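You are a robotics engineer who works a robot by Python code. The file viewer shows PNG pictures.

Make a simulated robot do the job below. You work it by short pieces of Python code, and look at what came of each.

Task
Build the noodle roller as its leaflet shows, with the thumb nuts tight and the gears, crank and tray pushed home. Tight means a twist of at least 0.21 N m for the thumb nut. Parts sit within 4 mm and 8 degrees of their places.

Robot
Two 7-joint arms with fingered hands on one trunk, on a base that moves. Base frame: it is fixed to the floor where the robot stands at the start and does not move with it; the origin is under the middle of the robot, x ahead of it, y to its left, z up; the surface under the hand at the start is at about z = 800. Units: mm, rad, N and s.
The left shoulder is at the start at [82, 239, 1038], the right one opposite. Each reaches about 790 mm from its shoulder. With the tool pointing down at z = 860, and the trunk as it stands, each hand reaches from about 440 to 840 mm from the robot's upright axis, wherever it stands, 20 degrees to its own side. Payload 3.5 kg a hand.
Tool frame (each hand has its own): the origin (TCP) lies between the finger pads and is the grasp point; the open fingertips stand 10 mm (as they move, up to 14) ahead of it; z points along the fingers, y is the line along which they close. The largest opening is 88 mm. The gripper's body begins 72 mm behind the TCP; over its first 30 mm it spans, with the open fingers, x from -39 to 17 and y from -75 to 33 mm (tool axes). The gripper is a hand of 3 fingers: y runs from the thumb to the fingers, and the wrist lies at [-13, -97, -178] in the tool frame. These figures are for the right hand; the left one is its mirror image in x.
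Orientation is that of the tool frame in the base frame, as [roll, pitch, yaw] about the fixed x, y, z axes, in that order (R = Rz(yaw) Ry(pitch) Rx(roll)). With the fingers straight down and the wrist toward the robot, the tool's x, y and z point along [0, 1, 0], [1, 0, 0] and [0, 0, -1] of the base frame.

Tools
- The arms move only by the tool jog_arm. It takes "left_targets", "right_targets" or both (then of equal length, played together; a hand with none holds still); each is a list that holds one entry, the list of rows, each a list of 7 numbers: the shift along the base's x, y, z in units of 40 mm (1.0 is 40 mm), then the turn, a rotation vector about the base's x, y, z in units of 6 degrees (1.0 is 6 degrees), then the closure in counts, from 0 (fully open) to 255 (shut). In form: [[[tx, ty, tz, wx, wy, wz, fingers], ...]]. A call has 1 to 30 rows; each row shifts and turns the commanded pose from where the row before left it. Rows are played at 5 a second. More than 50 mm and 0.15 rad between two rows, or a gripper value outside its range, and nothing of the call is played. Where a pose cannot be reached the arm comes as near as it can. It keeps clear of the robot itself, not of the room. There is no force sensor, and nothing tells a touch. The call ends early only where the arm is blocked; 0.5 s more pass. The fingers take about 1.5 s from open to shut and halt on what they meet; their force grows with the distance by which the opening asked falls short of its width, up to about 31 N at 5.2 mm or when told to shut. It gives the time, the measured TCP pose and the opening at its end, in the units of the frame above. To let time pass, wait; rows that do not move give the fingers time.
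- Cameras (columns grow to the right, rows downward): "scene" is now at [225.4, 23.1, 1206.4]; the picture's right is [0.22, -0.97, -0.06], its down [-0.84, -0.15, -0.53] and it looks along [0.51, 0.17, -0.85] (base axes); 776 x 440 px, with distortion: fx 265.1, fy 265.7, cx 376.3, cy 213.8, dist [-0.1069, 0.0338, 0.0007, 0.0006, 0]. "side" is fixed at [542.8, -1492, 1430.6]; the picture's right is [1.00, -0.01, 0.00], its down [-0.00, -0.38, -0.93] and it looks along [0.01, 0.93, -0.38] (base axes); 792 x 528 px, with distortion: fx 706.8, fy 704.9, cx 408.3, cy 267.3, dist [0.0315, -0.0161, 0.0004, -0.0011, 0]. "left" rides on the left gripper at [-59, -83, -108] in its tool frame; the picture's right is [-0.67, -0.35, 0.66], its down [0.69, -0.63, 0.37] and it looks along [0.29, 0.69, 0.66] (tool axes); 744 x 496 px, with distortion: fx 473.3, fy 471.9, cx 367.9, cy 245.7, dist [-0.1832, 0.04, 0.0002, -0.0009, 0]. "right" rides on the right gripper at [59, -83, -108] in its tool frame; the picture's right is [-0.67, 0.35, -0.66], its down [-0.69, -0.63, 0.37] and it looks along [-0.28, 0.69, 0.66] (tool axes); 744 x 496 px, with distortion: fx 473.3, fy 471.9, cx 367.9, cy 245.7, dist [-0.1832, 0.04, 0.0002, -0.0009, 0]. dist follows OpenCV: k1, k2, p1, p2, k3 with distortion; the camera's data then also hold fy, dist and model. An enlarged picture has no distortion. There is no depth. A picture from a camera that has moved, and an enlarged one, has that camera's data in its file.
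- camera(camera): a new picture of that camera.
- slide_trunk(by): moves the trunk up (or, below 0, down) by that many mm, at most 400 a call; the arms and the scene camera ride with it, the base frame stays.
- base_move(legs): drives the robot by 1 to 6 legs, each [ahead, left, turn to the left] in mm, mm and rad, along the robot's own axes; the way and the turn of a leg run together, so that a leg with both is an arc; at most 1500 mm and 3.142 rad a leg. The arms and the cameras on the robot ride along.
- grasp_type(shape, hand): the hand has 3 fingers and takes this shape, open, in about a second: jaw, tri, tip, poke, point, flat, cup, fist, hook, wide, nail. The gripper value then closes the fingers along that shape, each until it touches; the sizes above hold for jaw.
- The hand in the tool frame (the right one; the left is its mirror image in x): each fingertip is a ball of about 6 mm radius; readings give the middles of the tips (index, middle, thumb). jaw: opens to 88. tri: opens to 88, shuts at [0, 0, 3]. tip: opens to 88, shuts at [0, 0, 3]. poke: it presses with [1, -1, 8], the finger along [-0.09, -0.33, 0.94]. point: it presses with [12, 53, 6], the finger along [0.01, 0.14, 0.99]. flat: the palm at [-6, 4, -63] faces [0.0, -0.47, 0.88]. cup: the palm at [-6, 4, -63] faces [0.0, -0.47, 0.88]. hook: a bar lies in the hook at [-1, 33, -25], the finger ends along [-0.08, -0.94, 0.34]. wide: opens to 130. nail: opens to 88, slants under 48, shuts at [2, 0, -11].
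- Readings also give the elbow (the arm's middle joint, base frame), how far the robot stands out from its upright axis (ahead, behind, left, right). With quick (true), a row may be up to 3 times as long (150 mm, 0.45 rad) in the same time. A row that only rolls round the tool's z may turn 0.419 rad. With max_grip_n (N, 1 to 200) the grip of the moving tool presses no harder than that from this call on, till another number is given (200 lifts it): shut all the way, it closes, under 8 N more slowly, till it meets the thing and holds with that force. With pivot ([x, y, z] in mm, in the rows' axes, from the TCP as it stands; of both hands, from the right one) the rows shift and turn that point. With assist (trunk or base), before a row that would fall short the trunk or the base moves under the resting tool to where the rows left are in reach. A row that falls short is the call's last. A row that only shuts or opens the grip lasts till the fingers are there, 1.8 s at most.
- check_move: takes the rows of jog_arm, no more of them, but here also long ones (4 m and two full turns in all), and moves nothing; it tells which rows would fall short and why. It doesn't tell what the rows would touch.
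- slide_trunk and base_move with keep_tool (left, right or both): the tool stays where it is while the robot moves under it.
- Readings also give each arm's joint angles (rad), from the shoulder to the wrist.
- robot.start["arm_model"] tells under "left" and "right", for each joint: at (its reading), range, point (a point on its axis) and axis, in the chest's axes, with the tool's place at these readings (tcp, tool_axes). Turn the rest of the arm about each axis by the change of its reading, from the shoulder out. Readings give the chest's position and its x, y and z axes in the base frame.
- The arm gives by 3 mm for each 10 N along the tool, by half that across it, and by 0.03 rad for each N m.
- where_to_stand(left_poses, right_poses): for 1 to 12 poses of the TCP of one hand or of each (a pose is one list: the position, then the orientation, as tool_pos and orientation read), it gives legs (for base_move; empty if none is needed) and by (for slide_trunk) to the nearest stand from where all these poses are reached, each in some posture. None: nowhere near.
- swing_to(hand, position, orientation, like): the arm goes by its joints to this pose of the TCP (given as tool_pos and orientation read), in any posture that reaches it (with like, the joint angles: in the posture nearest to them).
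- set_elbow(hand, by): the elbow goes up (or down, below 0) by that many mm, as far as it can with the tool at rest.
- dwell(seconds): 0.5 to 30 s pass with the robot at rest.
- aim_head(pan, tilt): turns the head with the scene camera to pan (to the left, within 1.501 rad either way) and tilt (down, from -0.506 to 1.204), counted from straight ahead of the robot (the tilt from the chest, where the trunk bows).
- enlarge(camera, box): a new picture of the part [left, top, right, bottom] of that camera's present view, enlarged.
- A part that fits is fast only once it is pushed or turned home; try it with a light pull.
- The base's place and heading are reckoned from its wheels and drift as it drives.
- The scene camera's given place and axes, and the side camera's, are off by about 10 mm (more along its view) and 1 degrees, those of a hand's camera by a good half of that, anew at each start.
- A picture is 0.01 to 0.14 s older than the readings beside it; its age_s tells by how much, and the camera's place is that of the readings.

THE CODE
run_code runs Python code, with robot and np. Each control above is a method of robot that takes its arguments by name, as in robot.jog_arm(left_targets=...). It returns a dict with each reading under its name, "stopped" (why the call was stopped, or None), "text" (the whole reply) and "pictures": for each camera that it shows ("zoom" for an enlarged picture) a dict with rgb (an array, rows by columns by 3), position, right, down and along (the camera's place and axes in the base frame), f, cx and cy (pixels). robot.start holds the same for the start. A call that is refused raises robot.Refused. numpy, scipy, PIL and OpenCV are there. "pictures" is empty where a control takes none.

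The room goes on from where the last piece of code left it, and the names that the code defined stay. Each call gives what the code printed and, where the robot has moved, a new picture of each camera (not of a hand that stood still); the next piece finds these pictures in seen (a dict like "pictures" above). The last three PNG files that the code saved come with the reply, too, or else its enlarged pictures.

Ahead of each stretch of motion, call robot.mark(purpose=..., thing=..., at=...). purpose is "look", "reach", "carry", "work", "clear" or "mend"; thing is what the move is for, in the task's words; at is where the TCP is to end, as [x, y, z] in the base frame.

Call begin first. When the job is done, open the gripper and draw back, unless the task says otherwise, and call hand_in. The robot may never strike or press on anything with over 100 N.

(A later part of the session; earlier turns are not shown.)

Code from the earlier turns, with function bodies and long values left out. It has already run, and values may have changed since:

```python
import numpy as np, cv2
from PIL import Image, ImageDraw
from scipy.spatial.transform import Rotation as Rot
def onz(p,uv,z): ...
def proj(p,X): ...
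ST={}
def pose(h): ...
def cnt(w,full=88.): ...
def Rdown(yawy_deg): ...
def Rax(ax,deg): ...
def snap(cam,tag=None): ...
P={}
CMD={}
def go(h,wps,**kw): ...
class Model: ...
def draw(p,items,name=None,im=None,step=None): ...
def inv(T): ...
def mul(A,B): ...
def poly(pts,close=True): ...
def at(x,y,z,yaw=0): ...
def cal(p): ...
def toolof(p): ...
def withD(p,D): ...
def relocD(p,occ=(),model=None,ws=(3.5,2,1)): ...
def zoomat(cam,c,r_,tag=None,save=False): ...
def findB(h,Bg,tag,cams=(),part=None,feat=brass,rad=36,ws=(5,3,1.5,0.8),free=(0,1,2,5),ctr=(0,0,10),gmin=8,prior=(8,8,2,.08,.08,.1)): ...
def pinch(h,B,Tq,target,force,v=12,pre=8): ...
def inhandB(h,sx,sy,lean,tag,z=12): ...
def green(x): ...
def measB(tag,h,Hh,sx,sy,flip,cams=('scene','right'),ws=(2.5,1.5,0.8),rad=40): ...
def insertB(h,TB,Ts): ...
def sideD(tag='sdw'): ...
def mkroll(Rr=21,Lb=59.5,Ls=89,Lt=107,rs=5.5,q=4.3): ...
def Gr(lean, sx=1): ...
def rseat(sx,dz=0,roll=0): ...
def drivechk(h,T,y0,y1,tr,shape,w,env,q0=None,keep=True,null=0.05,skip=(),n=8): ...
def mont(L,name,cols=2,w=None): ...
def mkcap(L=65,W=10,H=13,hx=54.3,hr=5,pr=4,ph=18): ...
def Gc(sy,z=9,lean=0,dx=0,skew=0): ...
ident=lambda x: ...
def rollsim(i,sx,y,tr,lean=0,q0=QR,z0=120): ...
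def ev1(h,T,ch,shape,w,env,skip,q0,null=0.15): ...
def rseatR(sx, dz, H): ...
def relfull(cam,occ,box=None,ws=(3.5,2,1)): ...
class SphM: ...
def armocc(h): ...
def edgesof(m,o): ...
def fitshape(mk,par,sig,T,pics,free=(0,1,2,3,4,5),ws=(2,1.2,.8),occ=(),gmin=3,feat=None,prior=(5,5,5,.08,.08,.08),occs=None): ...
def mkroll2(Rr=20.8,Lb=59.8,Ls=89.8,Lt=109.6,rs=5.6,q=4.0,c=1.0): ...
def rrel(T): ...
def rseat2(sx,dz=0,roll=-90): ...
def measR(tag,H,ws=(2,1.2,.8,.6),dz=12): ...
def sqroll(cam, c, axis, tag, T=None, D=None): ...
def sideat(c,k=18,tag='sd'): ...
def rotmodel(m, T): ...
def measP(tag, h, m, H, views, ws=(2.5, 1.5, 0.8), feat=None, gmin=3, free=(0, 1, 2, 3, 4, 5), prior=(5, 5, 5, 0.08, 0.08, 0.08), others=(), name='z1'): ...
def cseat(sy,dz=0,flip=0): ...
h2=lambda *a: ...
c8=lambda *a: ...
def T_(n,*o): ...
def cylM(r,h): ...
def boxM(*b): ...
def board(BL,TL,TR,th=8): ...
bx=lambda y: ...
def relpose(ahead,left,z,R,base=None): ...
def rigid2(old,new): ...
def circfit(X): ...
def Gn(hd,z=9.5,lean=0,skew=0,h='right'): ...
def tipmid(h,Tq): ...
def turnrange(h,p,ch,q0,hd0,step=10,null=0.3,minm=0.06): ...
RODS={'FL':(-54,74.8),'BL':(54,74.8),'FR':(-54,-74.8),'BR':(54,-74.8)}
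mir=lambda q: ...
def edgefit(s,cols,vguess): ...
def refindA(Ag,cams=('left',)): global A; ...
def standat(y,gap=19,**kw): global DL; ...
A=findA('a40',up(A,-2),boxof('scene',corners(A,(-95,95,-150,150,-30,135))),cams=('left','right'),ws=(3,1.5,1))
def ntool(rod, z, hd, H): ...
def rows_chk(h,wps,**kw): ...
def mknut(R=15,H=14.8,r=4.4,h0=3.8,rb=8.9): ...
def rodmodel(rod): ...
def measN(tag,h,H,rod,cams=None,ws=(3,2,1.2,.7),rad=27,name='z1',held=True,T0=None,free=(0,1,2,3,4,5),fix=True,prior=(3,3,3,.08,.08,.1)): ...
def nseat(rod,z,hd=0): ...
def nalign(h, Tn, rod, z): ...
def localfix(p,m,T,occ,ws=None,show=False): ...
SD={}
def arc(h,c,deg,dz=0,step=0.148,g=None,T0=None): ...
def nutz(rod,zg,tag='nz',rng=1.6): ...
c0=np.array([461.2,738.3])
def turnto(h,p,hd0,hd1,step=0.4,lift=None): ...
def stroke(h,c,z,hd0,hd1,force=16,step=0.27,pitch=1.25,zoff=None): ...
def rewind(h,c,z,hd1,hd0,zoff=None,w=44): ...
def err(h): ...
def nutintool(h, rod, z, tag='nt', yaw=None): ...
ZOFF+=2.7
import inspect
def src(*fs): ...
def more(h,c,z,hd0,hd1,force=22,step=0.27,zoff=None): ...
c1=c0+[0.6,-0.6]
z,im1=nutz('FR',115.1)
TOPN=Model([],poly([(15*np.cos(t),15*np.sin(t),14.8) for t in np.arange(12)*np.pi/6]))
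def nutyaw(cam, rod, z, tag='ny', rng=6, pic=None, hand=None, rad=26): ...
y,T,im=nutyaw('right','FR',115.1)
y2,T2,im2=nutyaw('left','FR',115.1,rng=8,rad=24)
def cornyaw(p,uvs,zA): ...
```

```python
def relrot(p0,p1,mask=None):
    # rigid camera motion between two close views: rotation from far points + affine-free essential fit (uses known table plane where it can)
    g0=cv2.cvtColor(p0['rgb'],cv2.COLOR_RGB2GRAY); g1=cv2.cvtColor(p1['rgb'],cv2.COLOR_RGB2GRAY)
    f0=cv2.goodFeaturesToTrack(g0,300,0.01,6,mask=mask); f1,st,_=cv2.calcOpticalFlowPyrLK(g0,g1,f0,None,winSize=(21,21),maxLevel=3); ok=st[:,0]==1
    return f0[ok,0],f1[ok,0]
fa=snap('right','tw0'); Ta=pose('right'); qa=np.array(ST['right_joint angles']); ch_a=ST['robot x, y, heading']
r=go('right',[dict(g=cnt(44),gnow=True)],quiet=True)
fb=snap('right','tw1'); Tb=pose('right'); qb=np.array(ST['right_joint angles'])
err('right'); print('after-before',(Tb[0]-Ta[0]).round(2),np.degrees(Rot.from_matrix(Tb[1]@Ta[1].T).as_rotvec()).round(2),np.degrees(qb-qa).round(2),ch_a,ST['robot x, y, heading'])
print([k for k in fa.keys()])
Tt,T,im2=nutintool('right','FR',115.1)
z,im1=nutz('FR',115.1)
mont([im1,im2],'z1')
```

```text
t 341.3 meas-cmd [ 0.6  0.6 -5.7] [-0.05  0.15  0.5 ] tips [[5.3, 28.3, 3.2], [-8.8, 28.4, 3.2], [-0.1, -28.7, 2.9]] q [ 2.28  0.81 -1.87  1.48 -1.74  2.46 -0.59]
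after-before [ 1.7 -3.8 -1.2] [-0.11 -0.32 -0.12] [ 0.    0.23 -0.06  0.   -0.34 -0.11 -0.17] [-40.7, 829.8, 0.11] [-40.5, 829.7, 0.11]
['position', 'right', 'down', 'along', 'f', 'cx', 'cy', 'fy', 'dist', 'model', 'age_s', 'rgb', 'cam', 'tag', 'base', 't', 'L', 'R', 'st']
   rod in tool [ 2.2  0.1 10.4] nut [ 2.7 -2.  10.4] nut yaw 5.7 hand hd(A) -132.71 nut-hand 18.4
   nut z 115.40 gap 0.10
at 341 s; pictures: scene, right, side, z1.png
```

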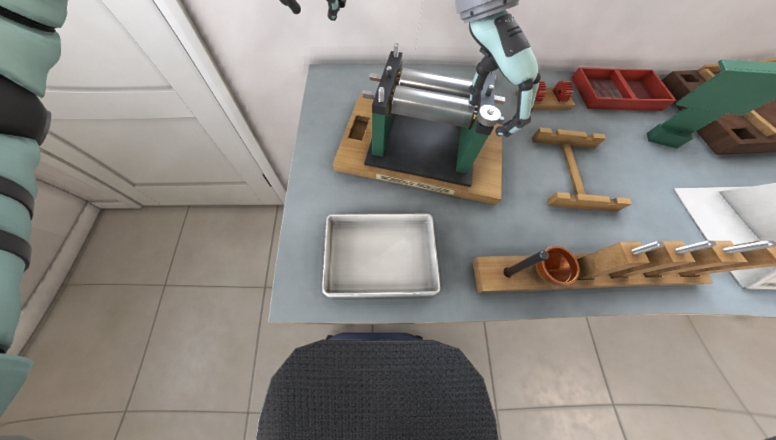

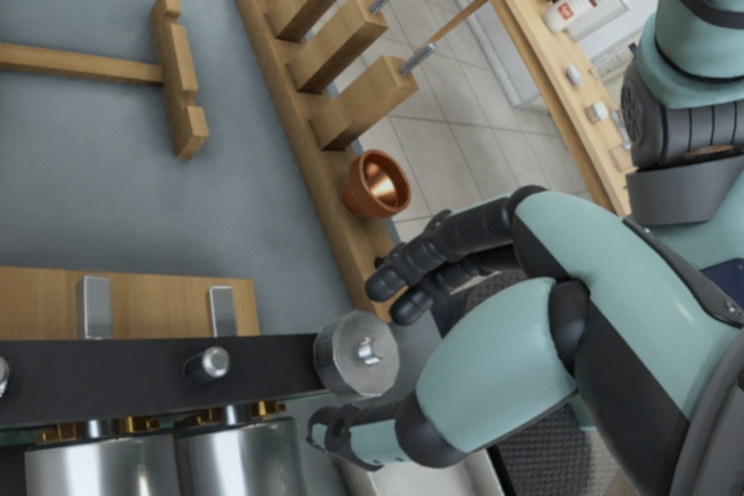

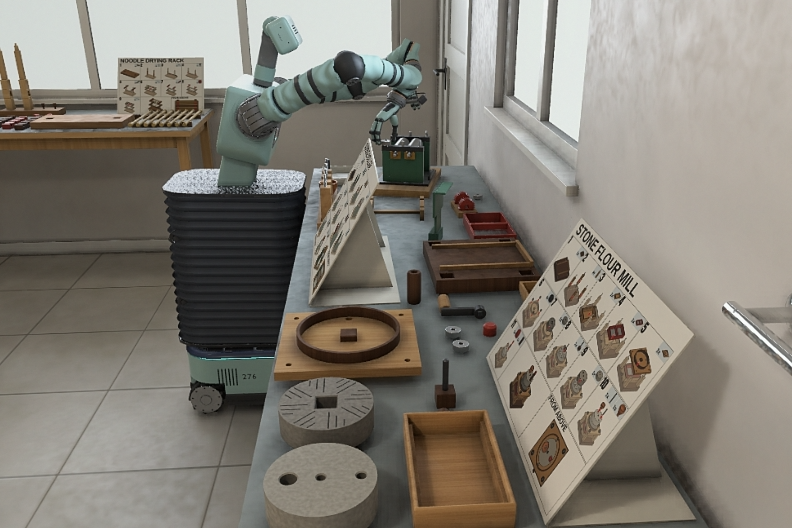

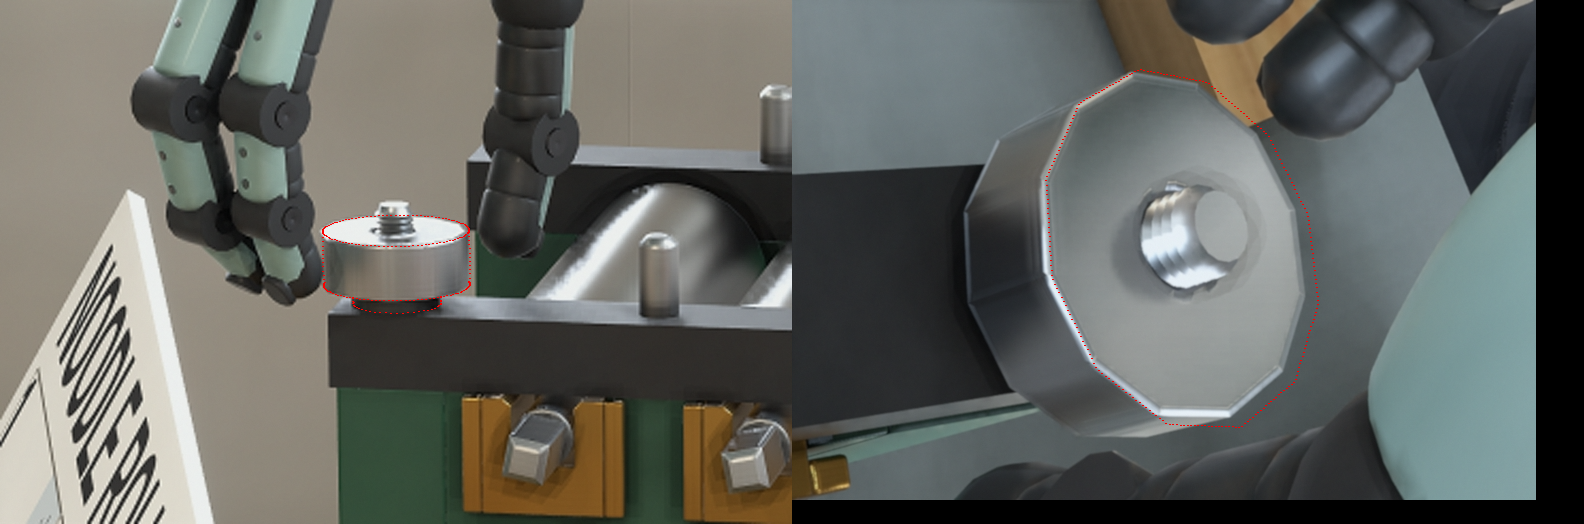

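```python
def nuttool(h,zt=14.3,tag='ny',rng=6,xy0=(0,0)):
    # nut's top 12-gon fitted in the tool frame by the hand's own camera (no reloc needed); yaw given in the A frame
    Tq=pose(h); fo=cal(snap(h)); Tq=toolof(fo); hd=np.degrees(np.arctan2(*(A[1].T@Tq[1][:,1])[1::-1]))
    c=Tq[0]+Tq[1]@np.array([xy0[0],xy0[1],zt]); p=zoomat(h,c+[0,0,10],26,tag)
    g=cv2.GaussianBlur(p['rgb'].astype(np.float32),(0,0),1.6); gx=cv2.Sobel(g,cv2.CV_32F,1,0); gy=cv2.Sobel(g,cv2.CV_32F,0,1)
    t=np.arange(12)*np.pi/6; V=np.c_[np.cos(t),np.sin(t)]; s=np.linspace(.06,.94,8)
    X=np.concatenate([V[i]+s[:,None]*(V[(i+1)%12]-V[i]) for i in range(12)]); Dd=np.concatenate([np.tile(V[(i+1)%12]-V[i],(8,1)) for i in range(12)])
    vd=(p['position']-c)[:2]; vd/=np.linalg.norm(vd)
    def pts(dx,dy,dz,yw):
        R=(A[1]@Rax([0,0,1],yw))[:2,:2]; x=X@R.T; d=Dd@R.T; near=(x@vd)>0.1; o=c+[dx,dy,dz]
        P3=np.r_[np.c_[x[~near]*14.5,np.full((~near).sum(),14.6)],np.c_[x[near]*14.7,np.full(near.sum(),14.3)],np.c_[x[near]*14.9,np.full(near.sum(),4.0)]]+o
        return P3,np.c_[np.r_[d[~near],d[near],d[near]],np.zeros(len(P3))]
    def score(*v):
        P3,D3=pts(*v); uv=proj(p,P3); d=proj(p,P3+D3*.1)-uv; d/=np.linalg.norm(d,axis=1)[:,None]; uv=uv.astype(np.float32)
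        a=cv2.remap(gx,uv[:,:1].copy(),uv[:,1:].copy(),cv2.INTER_LINEAR)[:,0]; b=cv2.remap(gy,uv[:,:1].copy(),uv[:,1:].copy(),cv2.INTER_LINEAR)[:,0]
        al=np.linalg.norm(a*d[:,:1]+b*d[:,1:],axis=1); ac=np.linalg.norm(-a*d[:,1:]+b*d[:,:1],axis=1)
        return np.sqrt(np.clip(ac-2*al,0,80)).mean()
    cs=sorted([(score(dx,dy,0,yw),dx,dy,yw) for dx in np.arange(-rng,rng+.1,.5) for dy in np.arange(-rng,rng+.1,.5) for yw in (0,10,20)],reverse=True)[:4]
    from scipy.optimize import minimize
    res=[]; ray=(c+[0,0,12]-p['position']); ray/=abs(ray[2])
    for _,dx,dy,yw in cs:
        for y0 in (0,7.5,15,22.5):
            x0=np.array([dx,dy,0,y0/10]); f=lambda v:(v[0]+ray[0]*v[2]*4,v[1]+ray[1]*v[2]*4,-v[2]*4,v[3]*10)
            o=minimize(lambda v:-score(*f(v))+.1*v[2]**2,x0,method='Nelder-Mead',options=dict(xatol=.01,fatol=.002,initial_simplex=x0+np.r_[np.zeros((1,4)),np.eye(4)*.3])); res.append((-o.fun,f(o.x)))
    s_,v=max(res); nt=Tq[1].T@(c+np.array(v[:3])-Tq[0]); im=p['rgb'].copy()
    for u in proj(p,pts(*v)[0]): cv2.circle(im,(int(u[0]),int(u[1])),1,(255,0,0),-1)
    print('   nut in tool',nt.round(1),'yaw %.1f'%(v[3]%30),'hand hd(A) %.1f'%hd,'score %.2f'%s_); return nt,v[3]%30,im
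nt,y,im=nuttool('right'); mont([im],'z1')
```

```text
nut in tool [-8.1  3.3 20.1] yaw 6.8 hand hd(A) -132.4 score 7.80
Traceback (most recent call last):
  File "code206", line 28, in <module>
    nt,y,im=nuttool('right'); mont([im],'z1')
                              ~~~~^^^^^^^^^^^
  File "code115", line 3, in mont
    ims=[Image.fromarray(p['rgb']) if isinstance(p,dict) else p for p in L]; W=max(i.width for i in ims); H=max(i.height for i in ims)
                                                                               ~~~^^^^^^^^^^^^^^^^^^^^^^
  File "code115", line 3, in <genexpr>
    ims=[Image.fromarray(p['rgb']) if isinstance(p,dict) else p for p in L]; W=max(i.width for i in ims); H=max(i.height for i in ims)
                                                                                   ^^^^^^^
AttributeError: 'numpy.ndarray' object has no attribute 'width'
at 341 s; pictures: 1043_zoom.png
```

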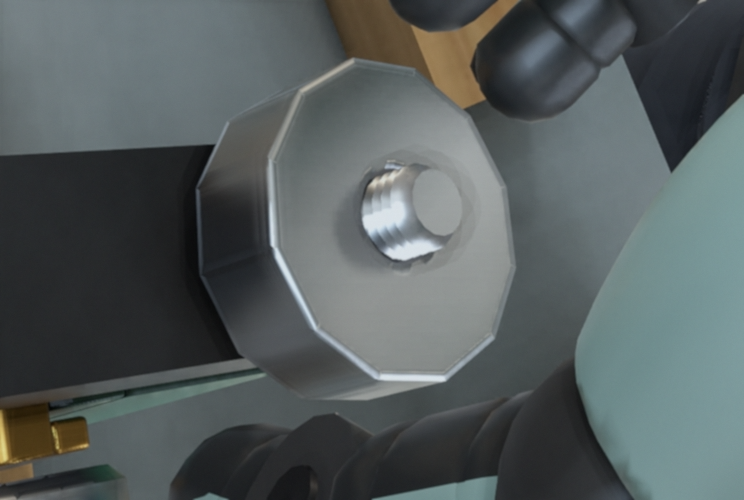

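```python
s=inspect.getsource(nuttool).replace("+.1*v[2]**2","+wz*v[2]**2").replace("xy0=(0,0)):","xy0=(0,0),wz=3):").replace("return nt,v[3]%30,im","return nt,v[3]%30,Image.fromarray(im)")
exec(s); NUTTOOL_SRC=s
im0=Image.fromarray(im)
nt,y,im=nuttool('right'); mont([im0,im],'z1')
```

```text
nut in tool [-5.2  0.5 14.8] yaw 6.3 hand hd(A) -132.4 score 4.12
at 341 s; pictures: z1.png
```

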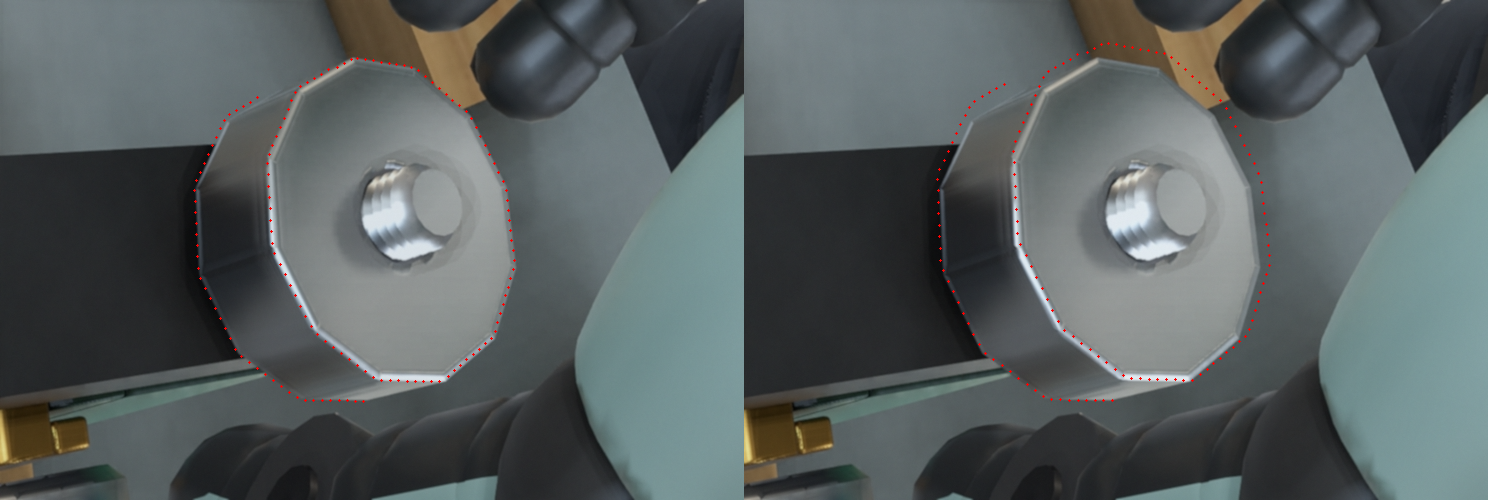

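```python
s=NUTTOOL_SRC.replace("p=zoomat(h,c+[0,0,10],26,tag)","p=cal(zoomat(h,c+[0,0,10],26,tag))").replace("wz=3","wz=0.3")
exec(s); NUTTOOL_SRC=s
nt,y,im=nuttool('right'); mont([im],'z1'); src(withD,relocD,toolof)
```

```text
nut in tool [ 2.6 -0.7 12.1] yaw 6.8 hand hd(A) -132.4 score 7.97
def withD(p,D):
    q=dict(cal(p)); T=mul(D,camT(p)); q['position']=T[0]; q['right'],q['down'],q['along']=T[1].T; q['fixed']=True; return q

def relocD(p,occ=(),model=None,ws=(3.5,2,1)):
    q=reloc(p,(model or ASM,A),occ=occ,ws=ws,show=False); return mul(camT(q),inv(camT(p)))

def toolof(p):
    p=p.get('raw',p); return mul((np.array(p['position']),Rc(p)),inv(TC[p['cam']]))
at 341 s; pictures: z1.png
```

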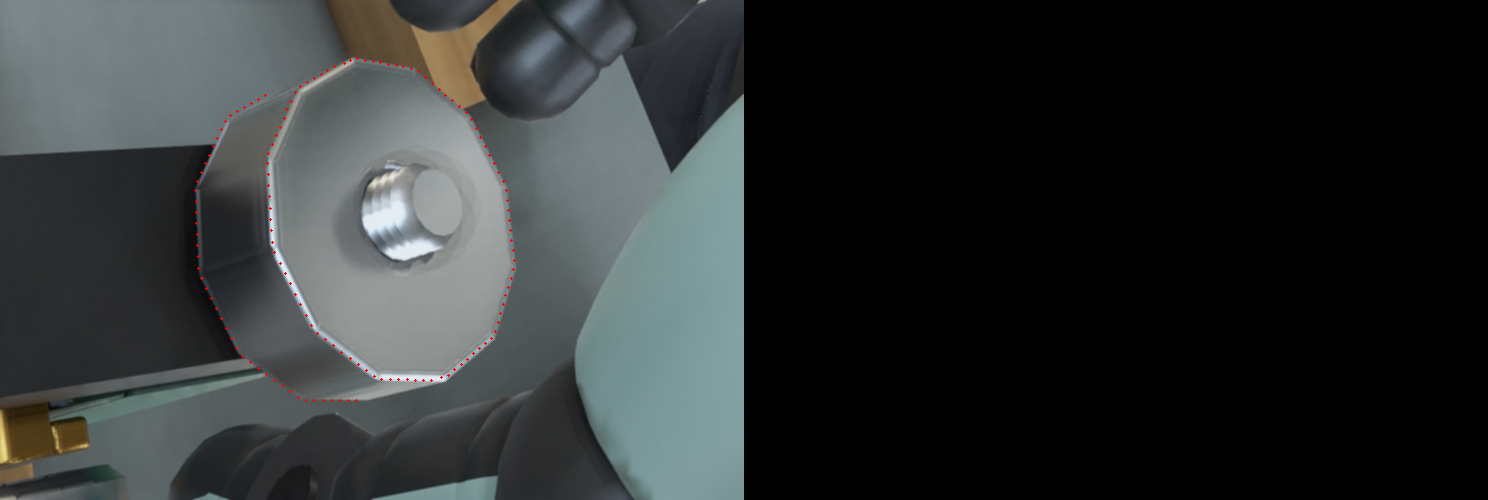

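```python
Tq=pose('right'); c2=c1+(Tq[1]@np.array([3.0,-0.5,0]))[:2]; print(c2)
r=go('right',[dict(p=np.r_[c2,115.8+ZOFF+0.7],R=Rdown(220))],quiet=True)
nt,y,im0=nuttool('right')
r=stroke('right',c2,116.5,220,192,force=30,step=0.15)
err('right'); fa=snap('right','tw0'); Ta=pose('right')
nt,y,im=nuttool('right'); mont([im0,im],'z1')
```

```text
[464.128 735.743]
   nut in tool [ 0.9 -0.5 12.7] yaw 6.9 hand hd(A) -132.4 score 7.97
   t 343.9 meas-cmd [-1.3 -3.9 -4.5] [0.05 0.05 0.94] tips [[2.6, 16.2, 2.9], [-9.5, 18.1, 3.1], [-0.9, -16.3, 1.6]] q [ 2.15  0.9  -1.73  1.42 -1.6   2.41 -0.12]
   nut in tool [-3.9  0.1 12.6] yaw 28.9 hand hd(A) -159.9 score 3.79
at 344 s; pictures: scene, right, side, z1.png
```

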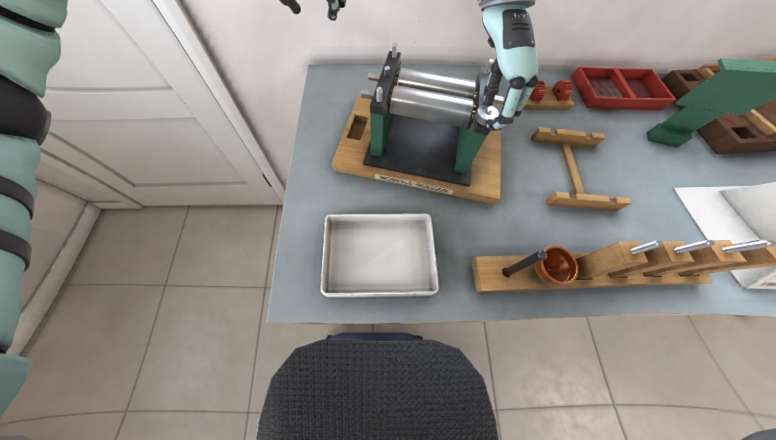

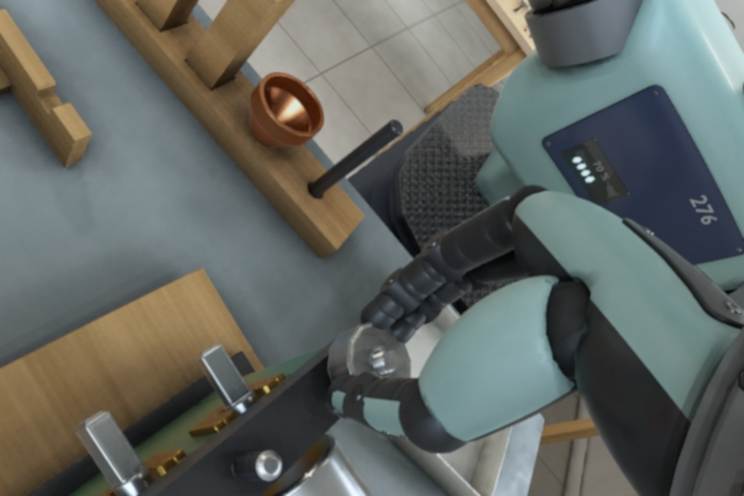

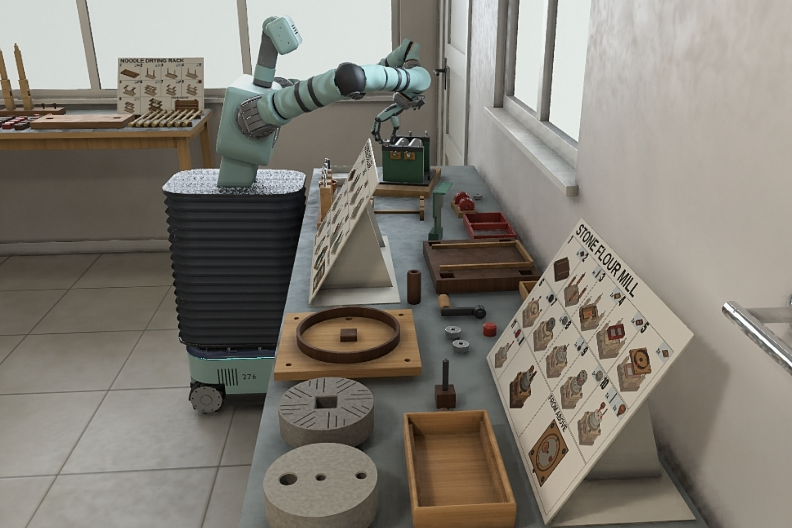

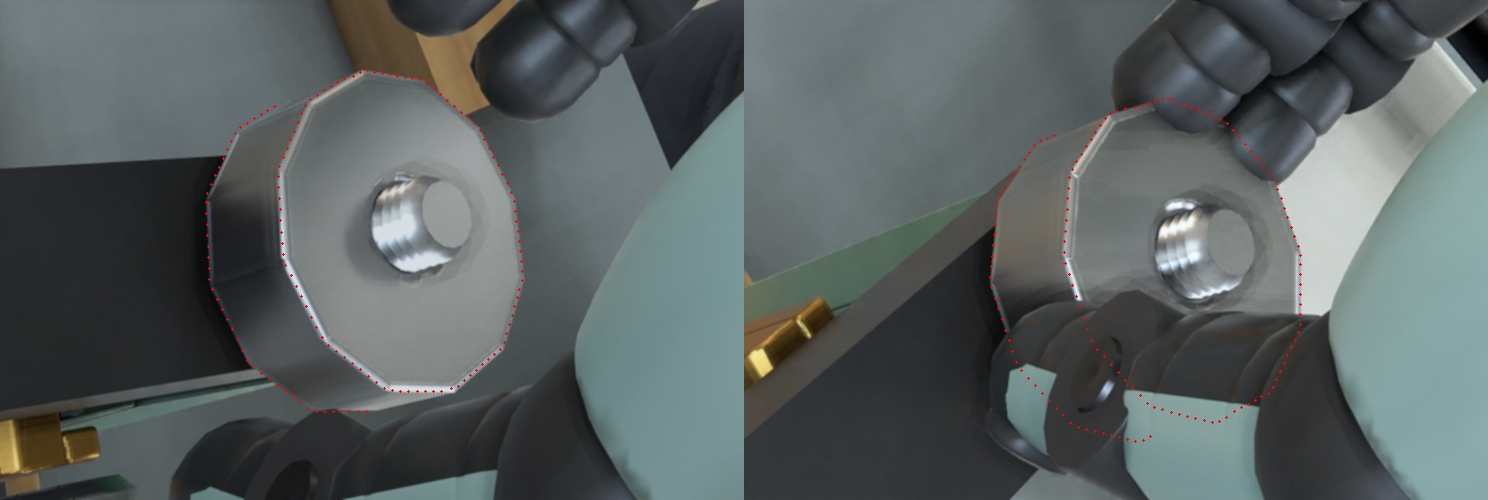

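```python
P['nz_a']=P['nz']
r=more('right',c2,116.4,192,182,force=30)
err('right')
nt,y,im2=nuttool('right',xy0=(-3,0)); mont([im,im2],'z1')
```

```text
t 344.5 meas-cmd [ 0.1 -4.4 -4.6] [0.28 0.16 1.03] tips [[2.6, 16.2, 2.9], [-9.8, 19.5, 3.5], [-3.0, -16.2, 2.3]] q [ 2.1   0.94 -1.66  1.42 -1.53  2.34  0.09]
   nut in tool [-5.4  1.9 15.3] yaw 19.7 hand hd(A) -169.9 score 4.32
at 344 s; pictures: scene, right, side, z1.png
```

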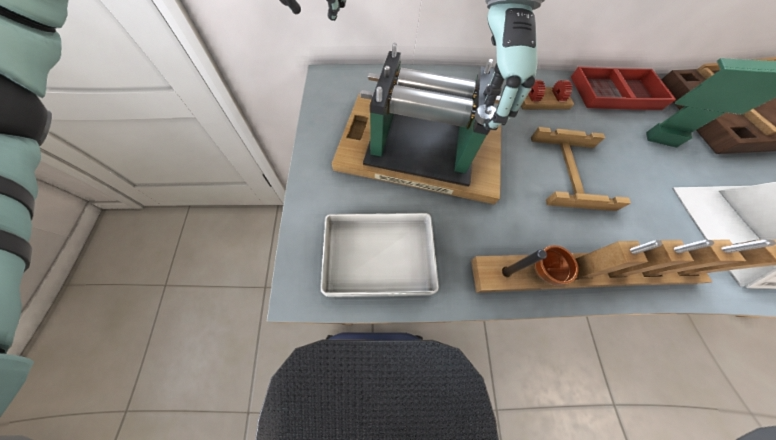

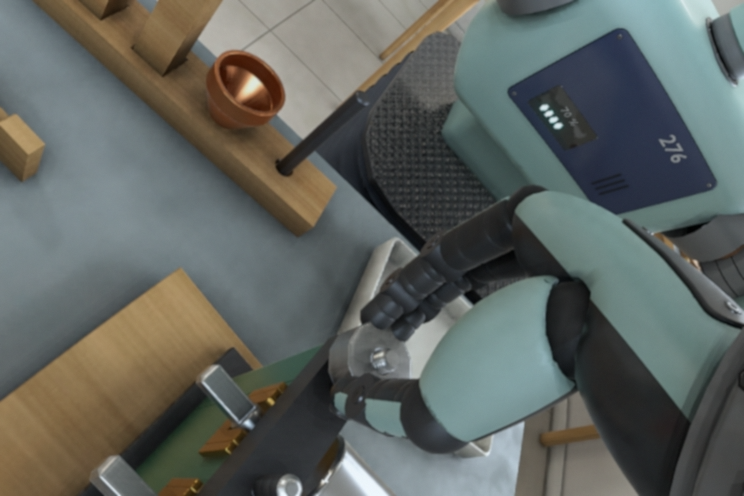

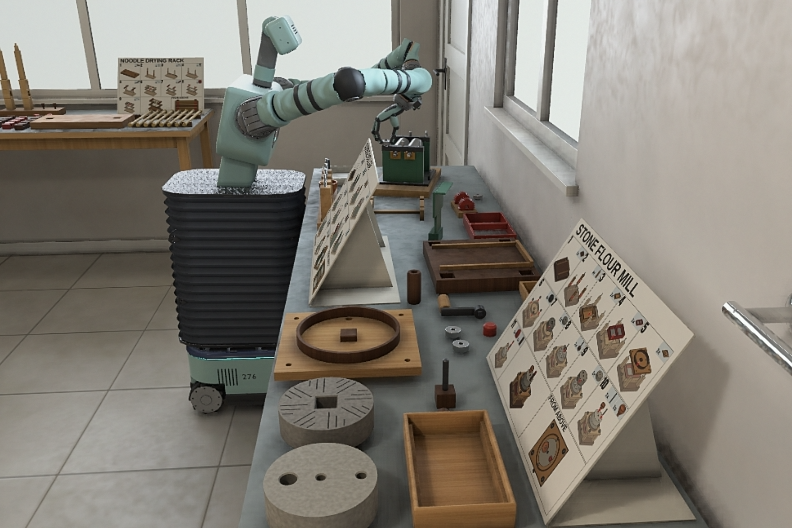

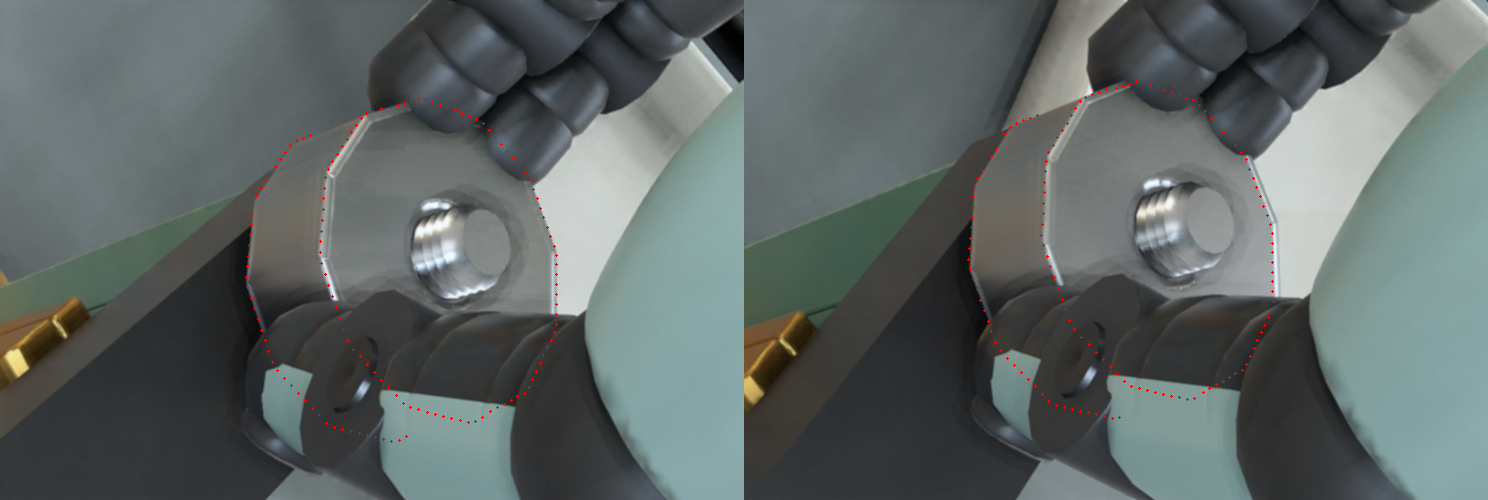

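```python
z,im1=nutz('FR',115.0)
a=P['nz_a']['rgb']; b=P['nz']['rgb']; print(a.shape,b.shape)
def crop(x,k=3,b=(300,180,500,340)): return Image.fromarray(x[b[1]:b[3],b[0]:b[2]]).resize(((b[2]-b[0])*k,(b[3]-b[1])*k),Image.BICUBIC)
mont([crop(a,4),crop(b,4)],'z1')
for nm,x in(('a',a),('b',b)):
    g=x.astype(float).mean(2)
    for c0_,c1_ in((375,415),(345,365),(520,600)):
        pr=g[:,c0_:c1_].mean(1); d=np.abs(np.gradient(pr)); pk=[i for i in range(190,330) if d[i]>d[i-1] and d[i]>=d[i+1] and d[i]>3]
        print(nm,c0_,[(round(i+0.5*(d[i-1]-d[i+1])/(d[i-1]-2*d[i]+d[i+1]),2),int(d[i])) for i in pk])
```

```text
nut z 115.20 gap -0.10
(524, 792, 3) (524, 792, 3)
a 375 [(np.float64(201.52), 22), (np.float64(206.09), 17), (np.float64(209.31), 5), (np.float64(216.51), 21), (np.float64(219.21), 15), (np.float64(222.75), 15), (np.float64(225.08), 10), (np.float64(227.74), 14), (np.float64(230.08), 3), (np.float64(233.94), 26), (np.float64(238.13), 27), (np.float64(241.93), 30), (np.float64(244.69), 21), (np.float64(248.95), 26), (np.float64(297.04), 4), (np.float64(299.95), 31), (np.float64(312.4), 4)]
a 345 [(np.float64(218.09), 25), (np.float64(243.26), 33), (np.float64(295.27), 3), (np.float64(299.67), 10), (np.float64(303.75), 3), (np.float64(308.35), 3), (np.float64(314.21), 11)]
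a 520 [(np.float64(257.46), 4), (np.float64(261.27), 3), (np.float64(299.85), 12), (np.float64(321.43), 26)]
b 375 [(np.float64(201.53), 21), (np.float64(206.1), 22), (np.float64(209.24), 5), (np.float64(215.35), 13), (np.float64(219.11), 6), (np.float64(222.57), 6), (np.float64(227.37), 6), (np.float64(230.04), 3), (np.float64(232.12), 4), (np.float64(235.77), 31), (np.float64(238.69), 13), (np.float64(242.18), 15), (np.float64(245.31), 6), (np.float64(246.79), 6), (np.float64(249.56), 12), (np.float64(300.82), 20), (np.float64(313.0), 3)]
b 345 [(np.float64(218.82), 32), (np.float64(236.99), 4), (np.float64(244.4), 29), (np.float64(297.07), 6), (np.float64(300.01), 19), (np.float64(304.21), 3), (np.float64(314.61), 11)]
b 520 [(np.float64(242.72), 3), (np.float64(260.79), 3), (np.float64(268.67), 3), (np.float64(297.29), 7), (np.float64(299.98), 14), (np.float64(318.17), 4), (np.float64(322.25), 35)]
at 344 s; pictures: z1.png
```

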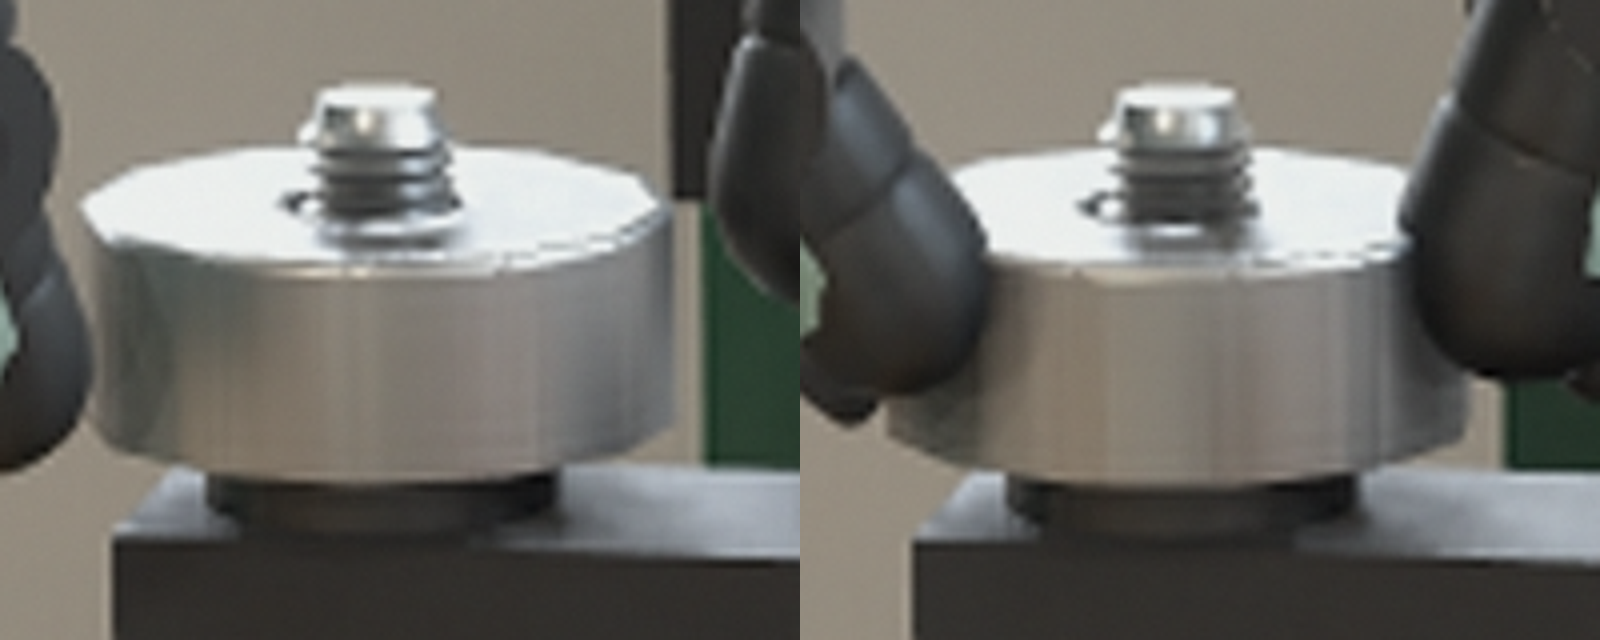

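```python
def rimrow():
    a,b=RODS['FR']; p=withD(sideat(at(a,b,124)[0],9,'nz'),mul(A,SD['rel'])); g=p['rgb'].astype(float).mean(2); out=[]
    for (c0_,c1_,r0,r1) in((375,415,295,308),(520,600,316,328),(385,405,197,204)):
        d=np.abs(np.gradient(g[:,c0_:c1_].mean(1))); i=r0+np.argmax(d[r0:r1]); out.append(round(float(i+0.5*(d[i-1]-d[i+1])/(d[i-1]-2*d[i]+d[i+1])),2))
    return out
hd=182; yprev=19.7; ims=[]; xy=(-4,1)
for k in range(2):
    r=more('right',c2,116.3,hd,hd-22,force=30); hd-=22; err('right')
    nt,y,im=nuttool('right',xy0=xy); xy=tuple(nt[:2]); ims.append(im); d=(yprev-y+4)%30-4; yprev=y; print('  hd',hd,'nut turned %.1f'%d,rimrow())
    if d<8: break
mont(ims,'z1')
```

```text
t 345.3 meas-cmd [-1.9 -4.1 -5.2] [-0.23  0.04  0.91] tips [[6.0, 15.4, 3.0], [-7.9, 19.9, 4.2], [-3.0, -16.2, 2.3]] q [ 1.99  1.04 -1.51  1.48 -1.38  2.12  0.59]
   nut in tool [-4.1  1.3 13.8] yaw 5.9 hand hd(A) 168.1 score 4.87
  hd 160 nut turned 13.8 [301.1, 322.33, 201.21]
   t 346.1 meas-cmd [-6.8  3.9 -4.2] [-0.07  0.26  1.14] tips [[5.3, 12.2, 1.5], [-9.2, 13.2, 2.3], [5.7, 8.4, -7.7]] q [ 1.9   1.14 -1.4   1.59 -1.25  1.83  1.08]
   nut in tool [-3.1 -3.1 14.5] yaw 29.1 hand hd(A) 146.1 score 6.07
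  hd 138 nut turned 6.8 [301.34, 322.36, 201.22]
at 348 s; pictures: scene, right, left, side, z1.png
```

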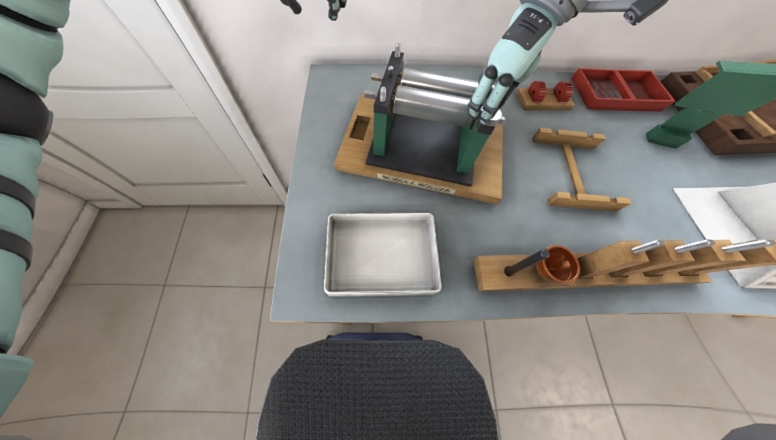

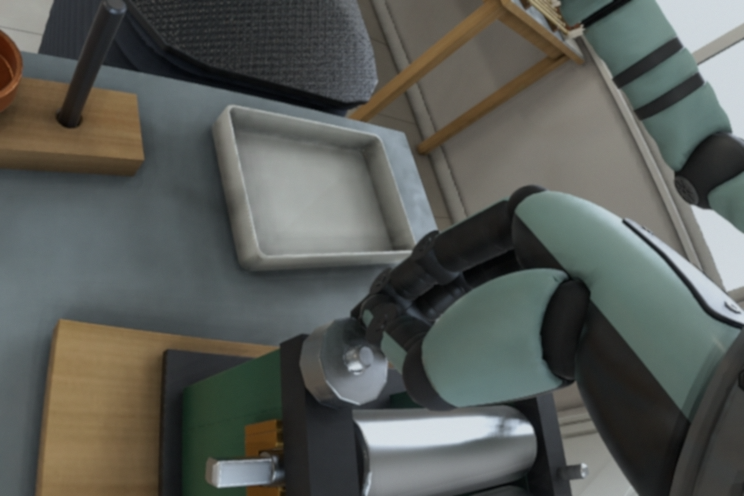

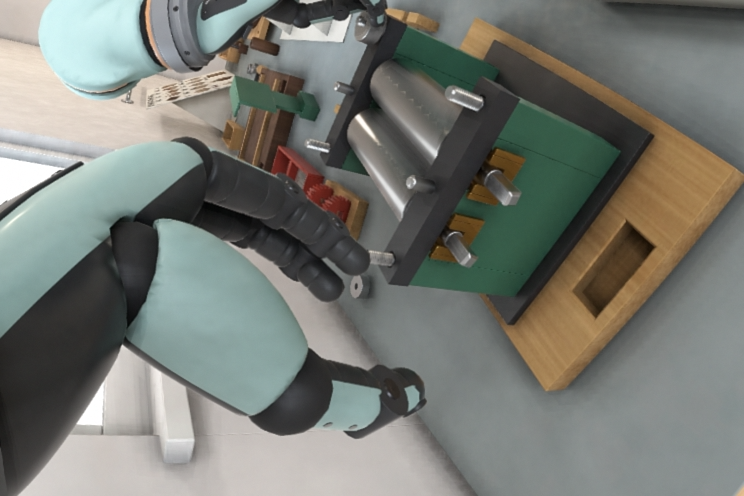

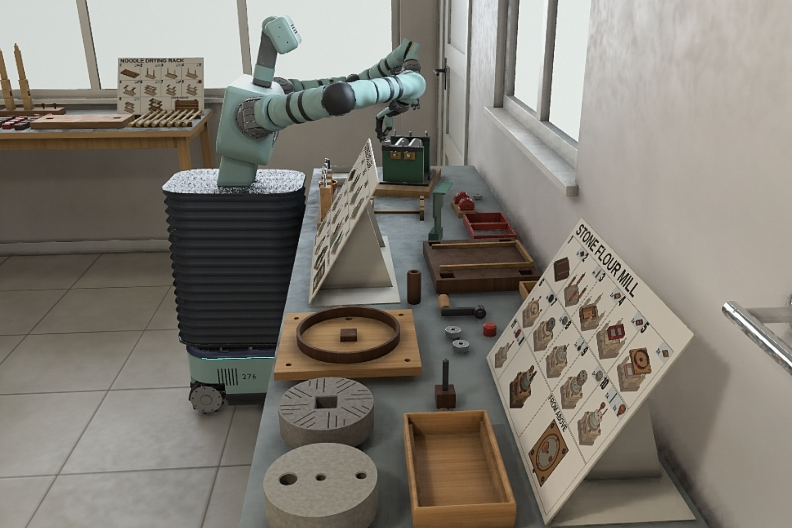

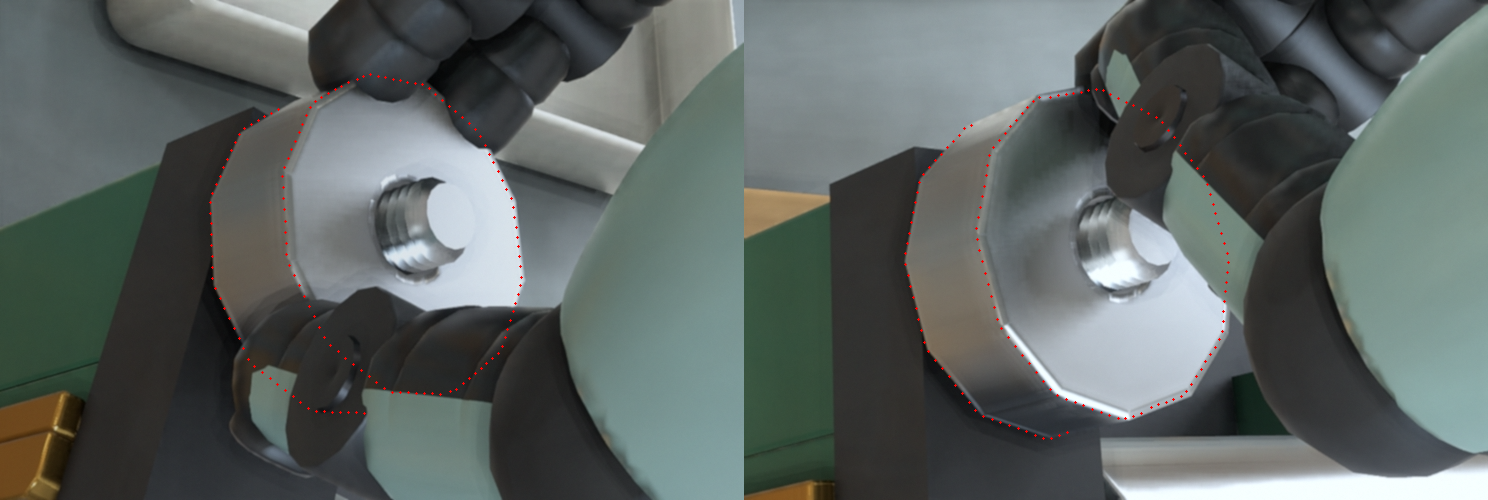

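```python
robot.mark(purpose='work',thing='thumb nut',at=[463.0,737.0,960.0])
c3=c0+[1.0,-1.0]
r=go('right',[dict(g=cnt(44),gnow=True)]+[dict(p=np.r_[c3,116.0+ZOFF-2.5*k/4],R=Rdown(138+(222-138)*k/4),w=.46,v=140) for k in range(1,5)],quick=True,quiet=True)
err('right'); nt,y,im=nuttool('right',zt=11); print(rimrow()); z,im1=nutz('FR',115.1); mont([im,im1],'z1')
```

```text
t 350.6 meas-cmd [-8.  -4.8  1.7] [ 0.52  0.19 -0.01] tips [[5.4, 27.6, 3.5], [-8.5, 27.8, 1.6], [0.8, -1.1, -4.1]] q [ 2.28  0.82 -1.86  1.48 -1.77  2.48 -0.63]
   nut in tool [ 2.7 -8.9  9.5] yaw 1.5 hand hd(A) -131.1 score 3.32
[301.35, 322.48, 201.45]
   nut z 115.15 gap -0.15
at 351 s; pictures: scene, right, left, side, z1.png
```

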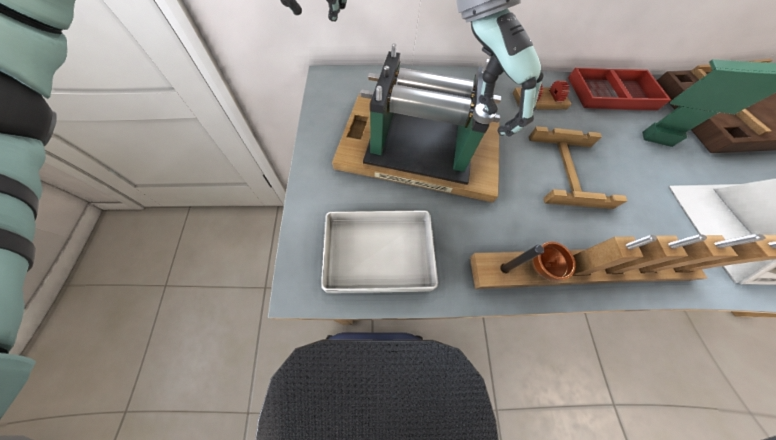

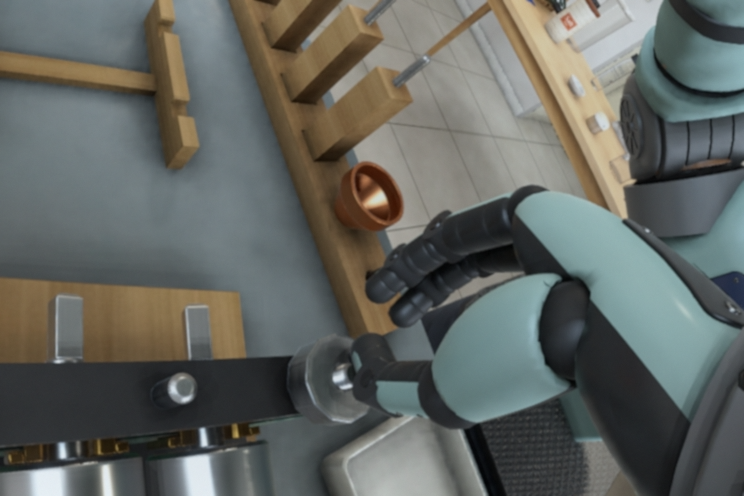

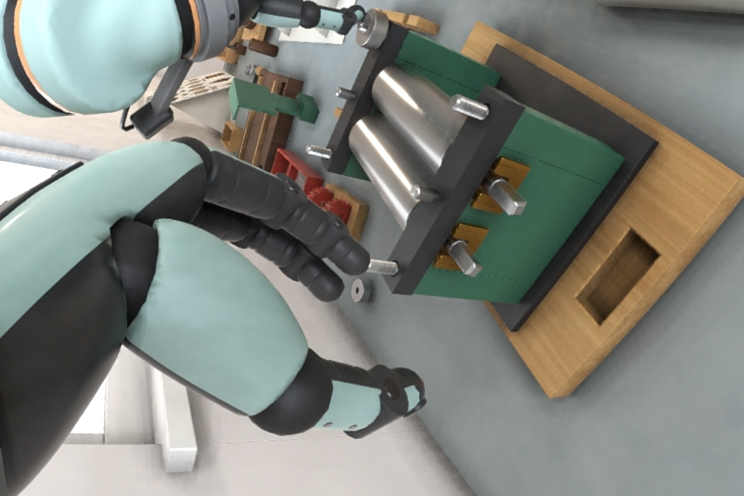

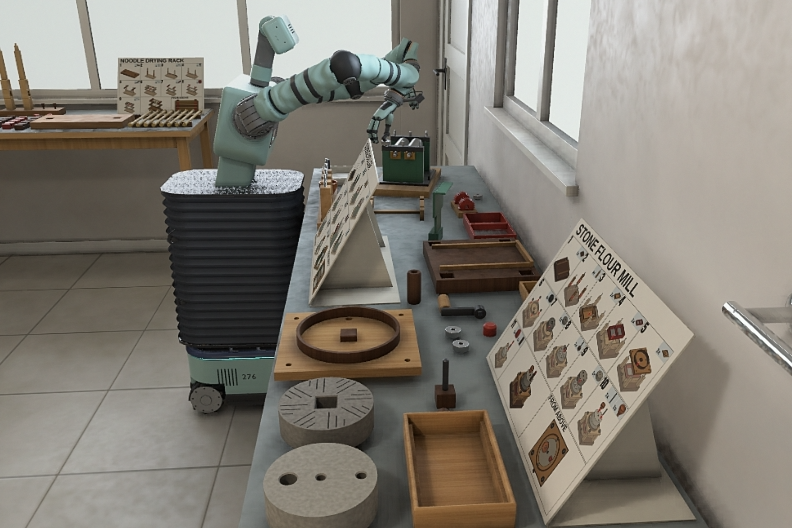

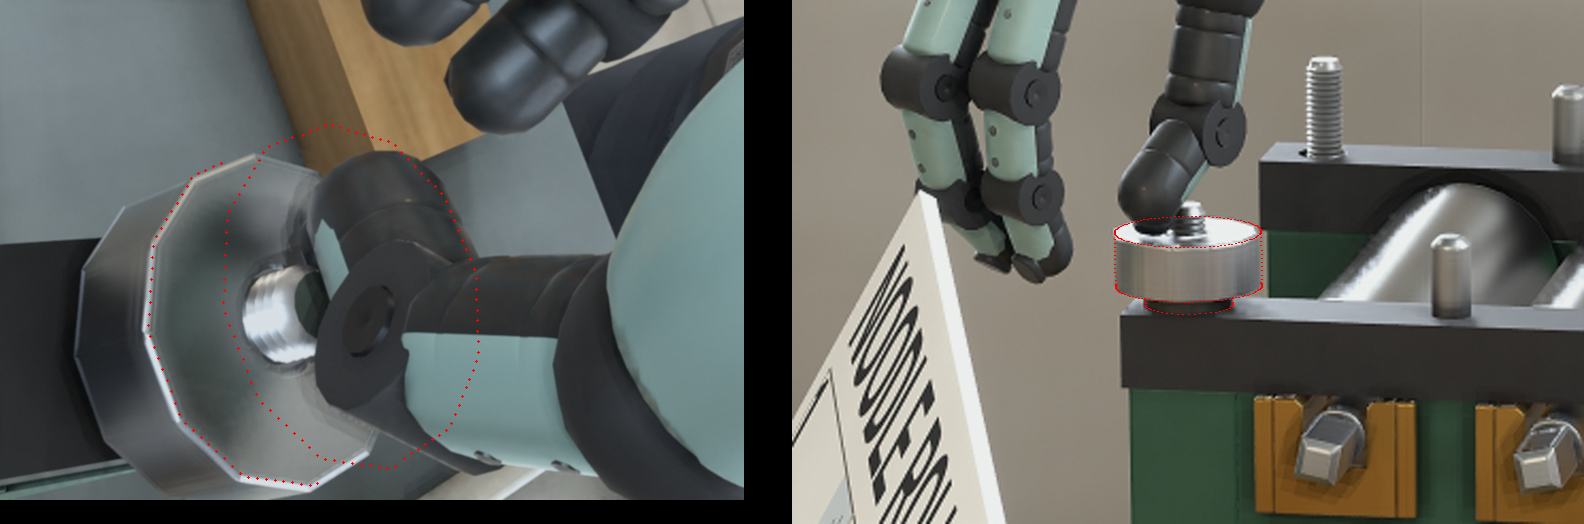

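```python
robot.mark(purpose='mend',thing='thumb nut',at=[462.0,737.0,978.0])
p=CMD['right'][0]
r=go('right',[dict(p=p+[-5,-3,9],v=40),dict(p=p+[-1,0,19],v=40)],quiet=True)
err('right'); nt,y,im=nuttool('right',zt=29); print(rimrow(),ST['robot x, y, heading']); z,im1=nutz('FR',115.1); mont([im,im1],'z1')
```

```text
t 351.5 meas-cmd [ 1.9  3.1 -4.4] [0.27 0.04 0.5 ] tips [[5.4, 27.6, 3.5], [-8.5, 27.8, 1.6], [0.3, -35.5, 1.6]] q [ 2.32  0.81 -1.88  1.47 -1.77  2.52 -0.67]
   nut in tool [ 2.3  0.4 29. ] yaw 0.3 hand hd(A) -130.4 score 7.97
[300.08, 321.4, 201.21] [-36.8, 830.4, 0.112]
   nut z 115.15 gap -0.15
at 352 s; pictures: scene, right, left, side, z1.png
```

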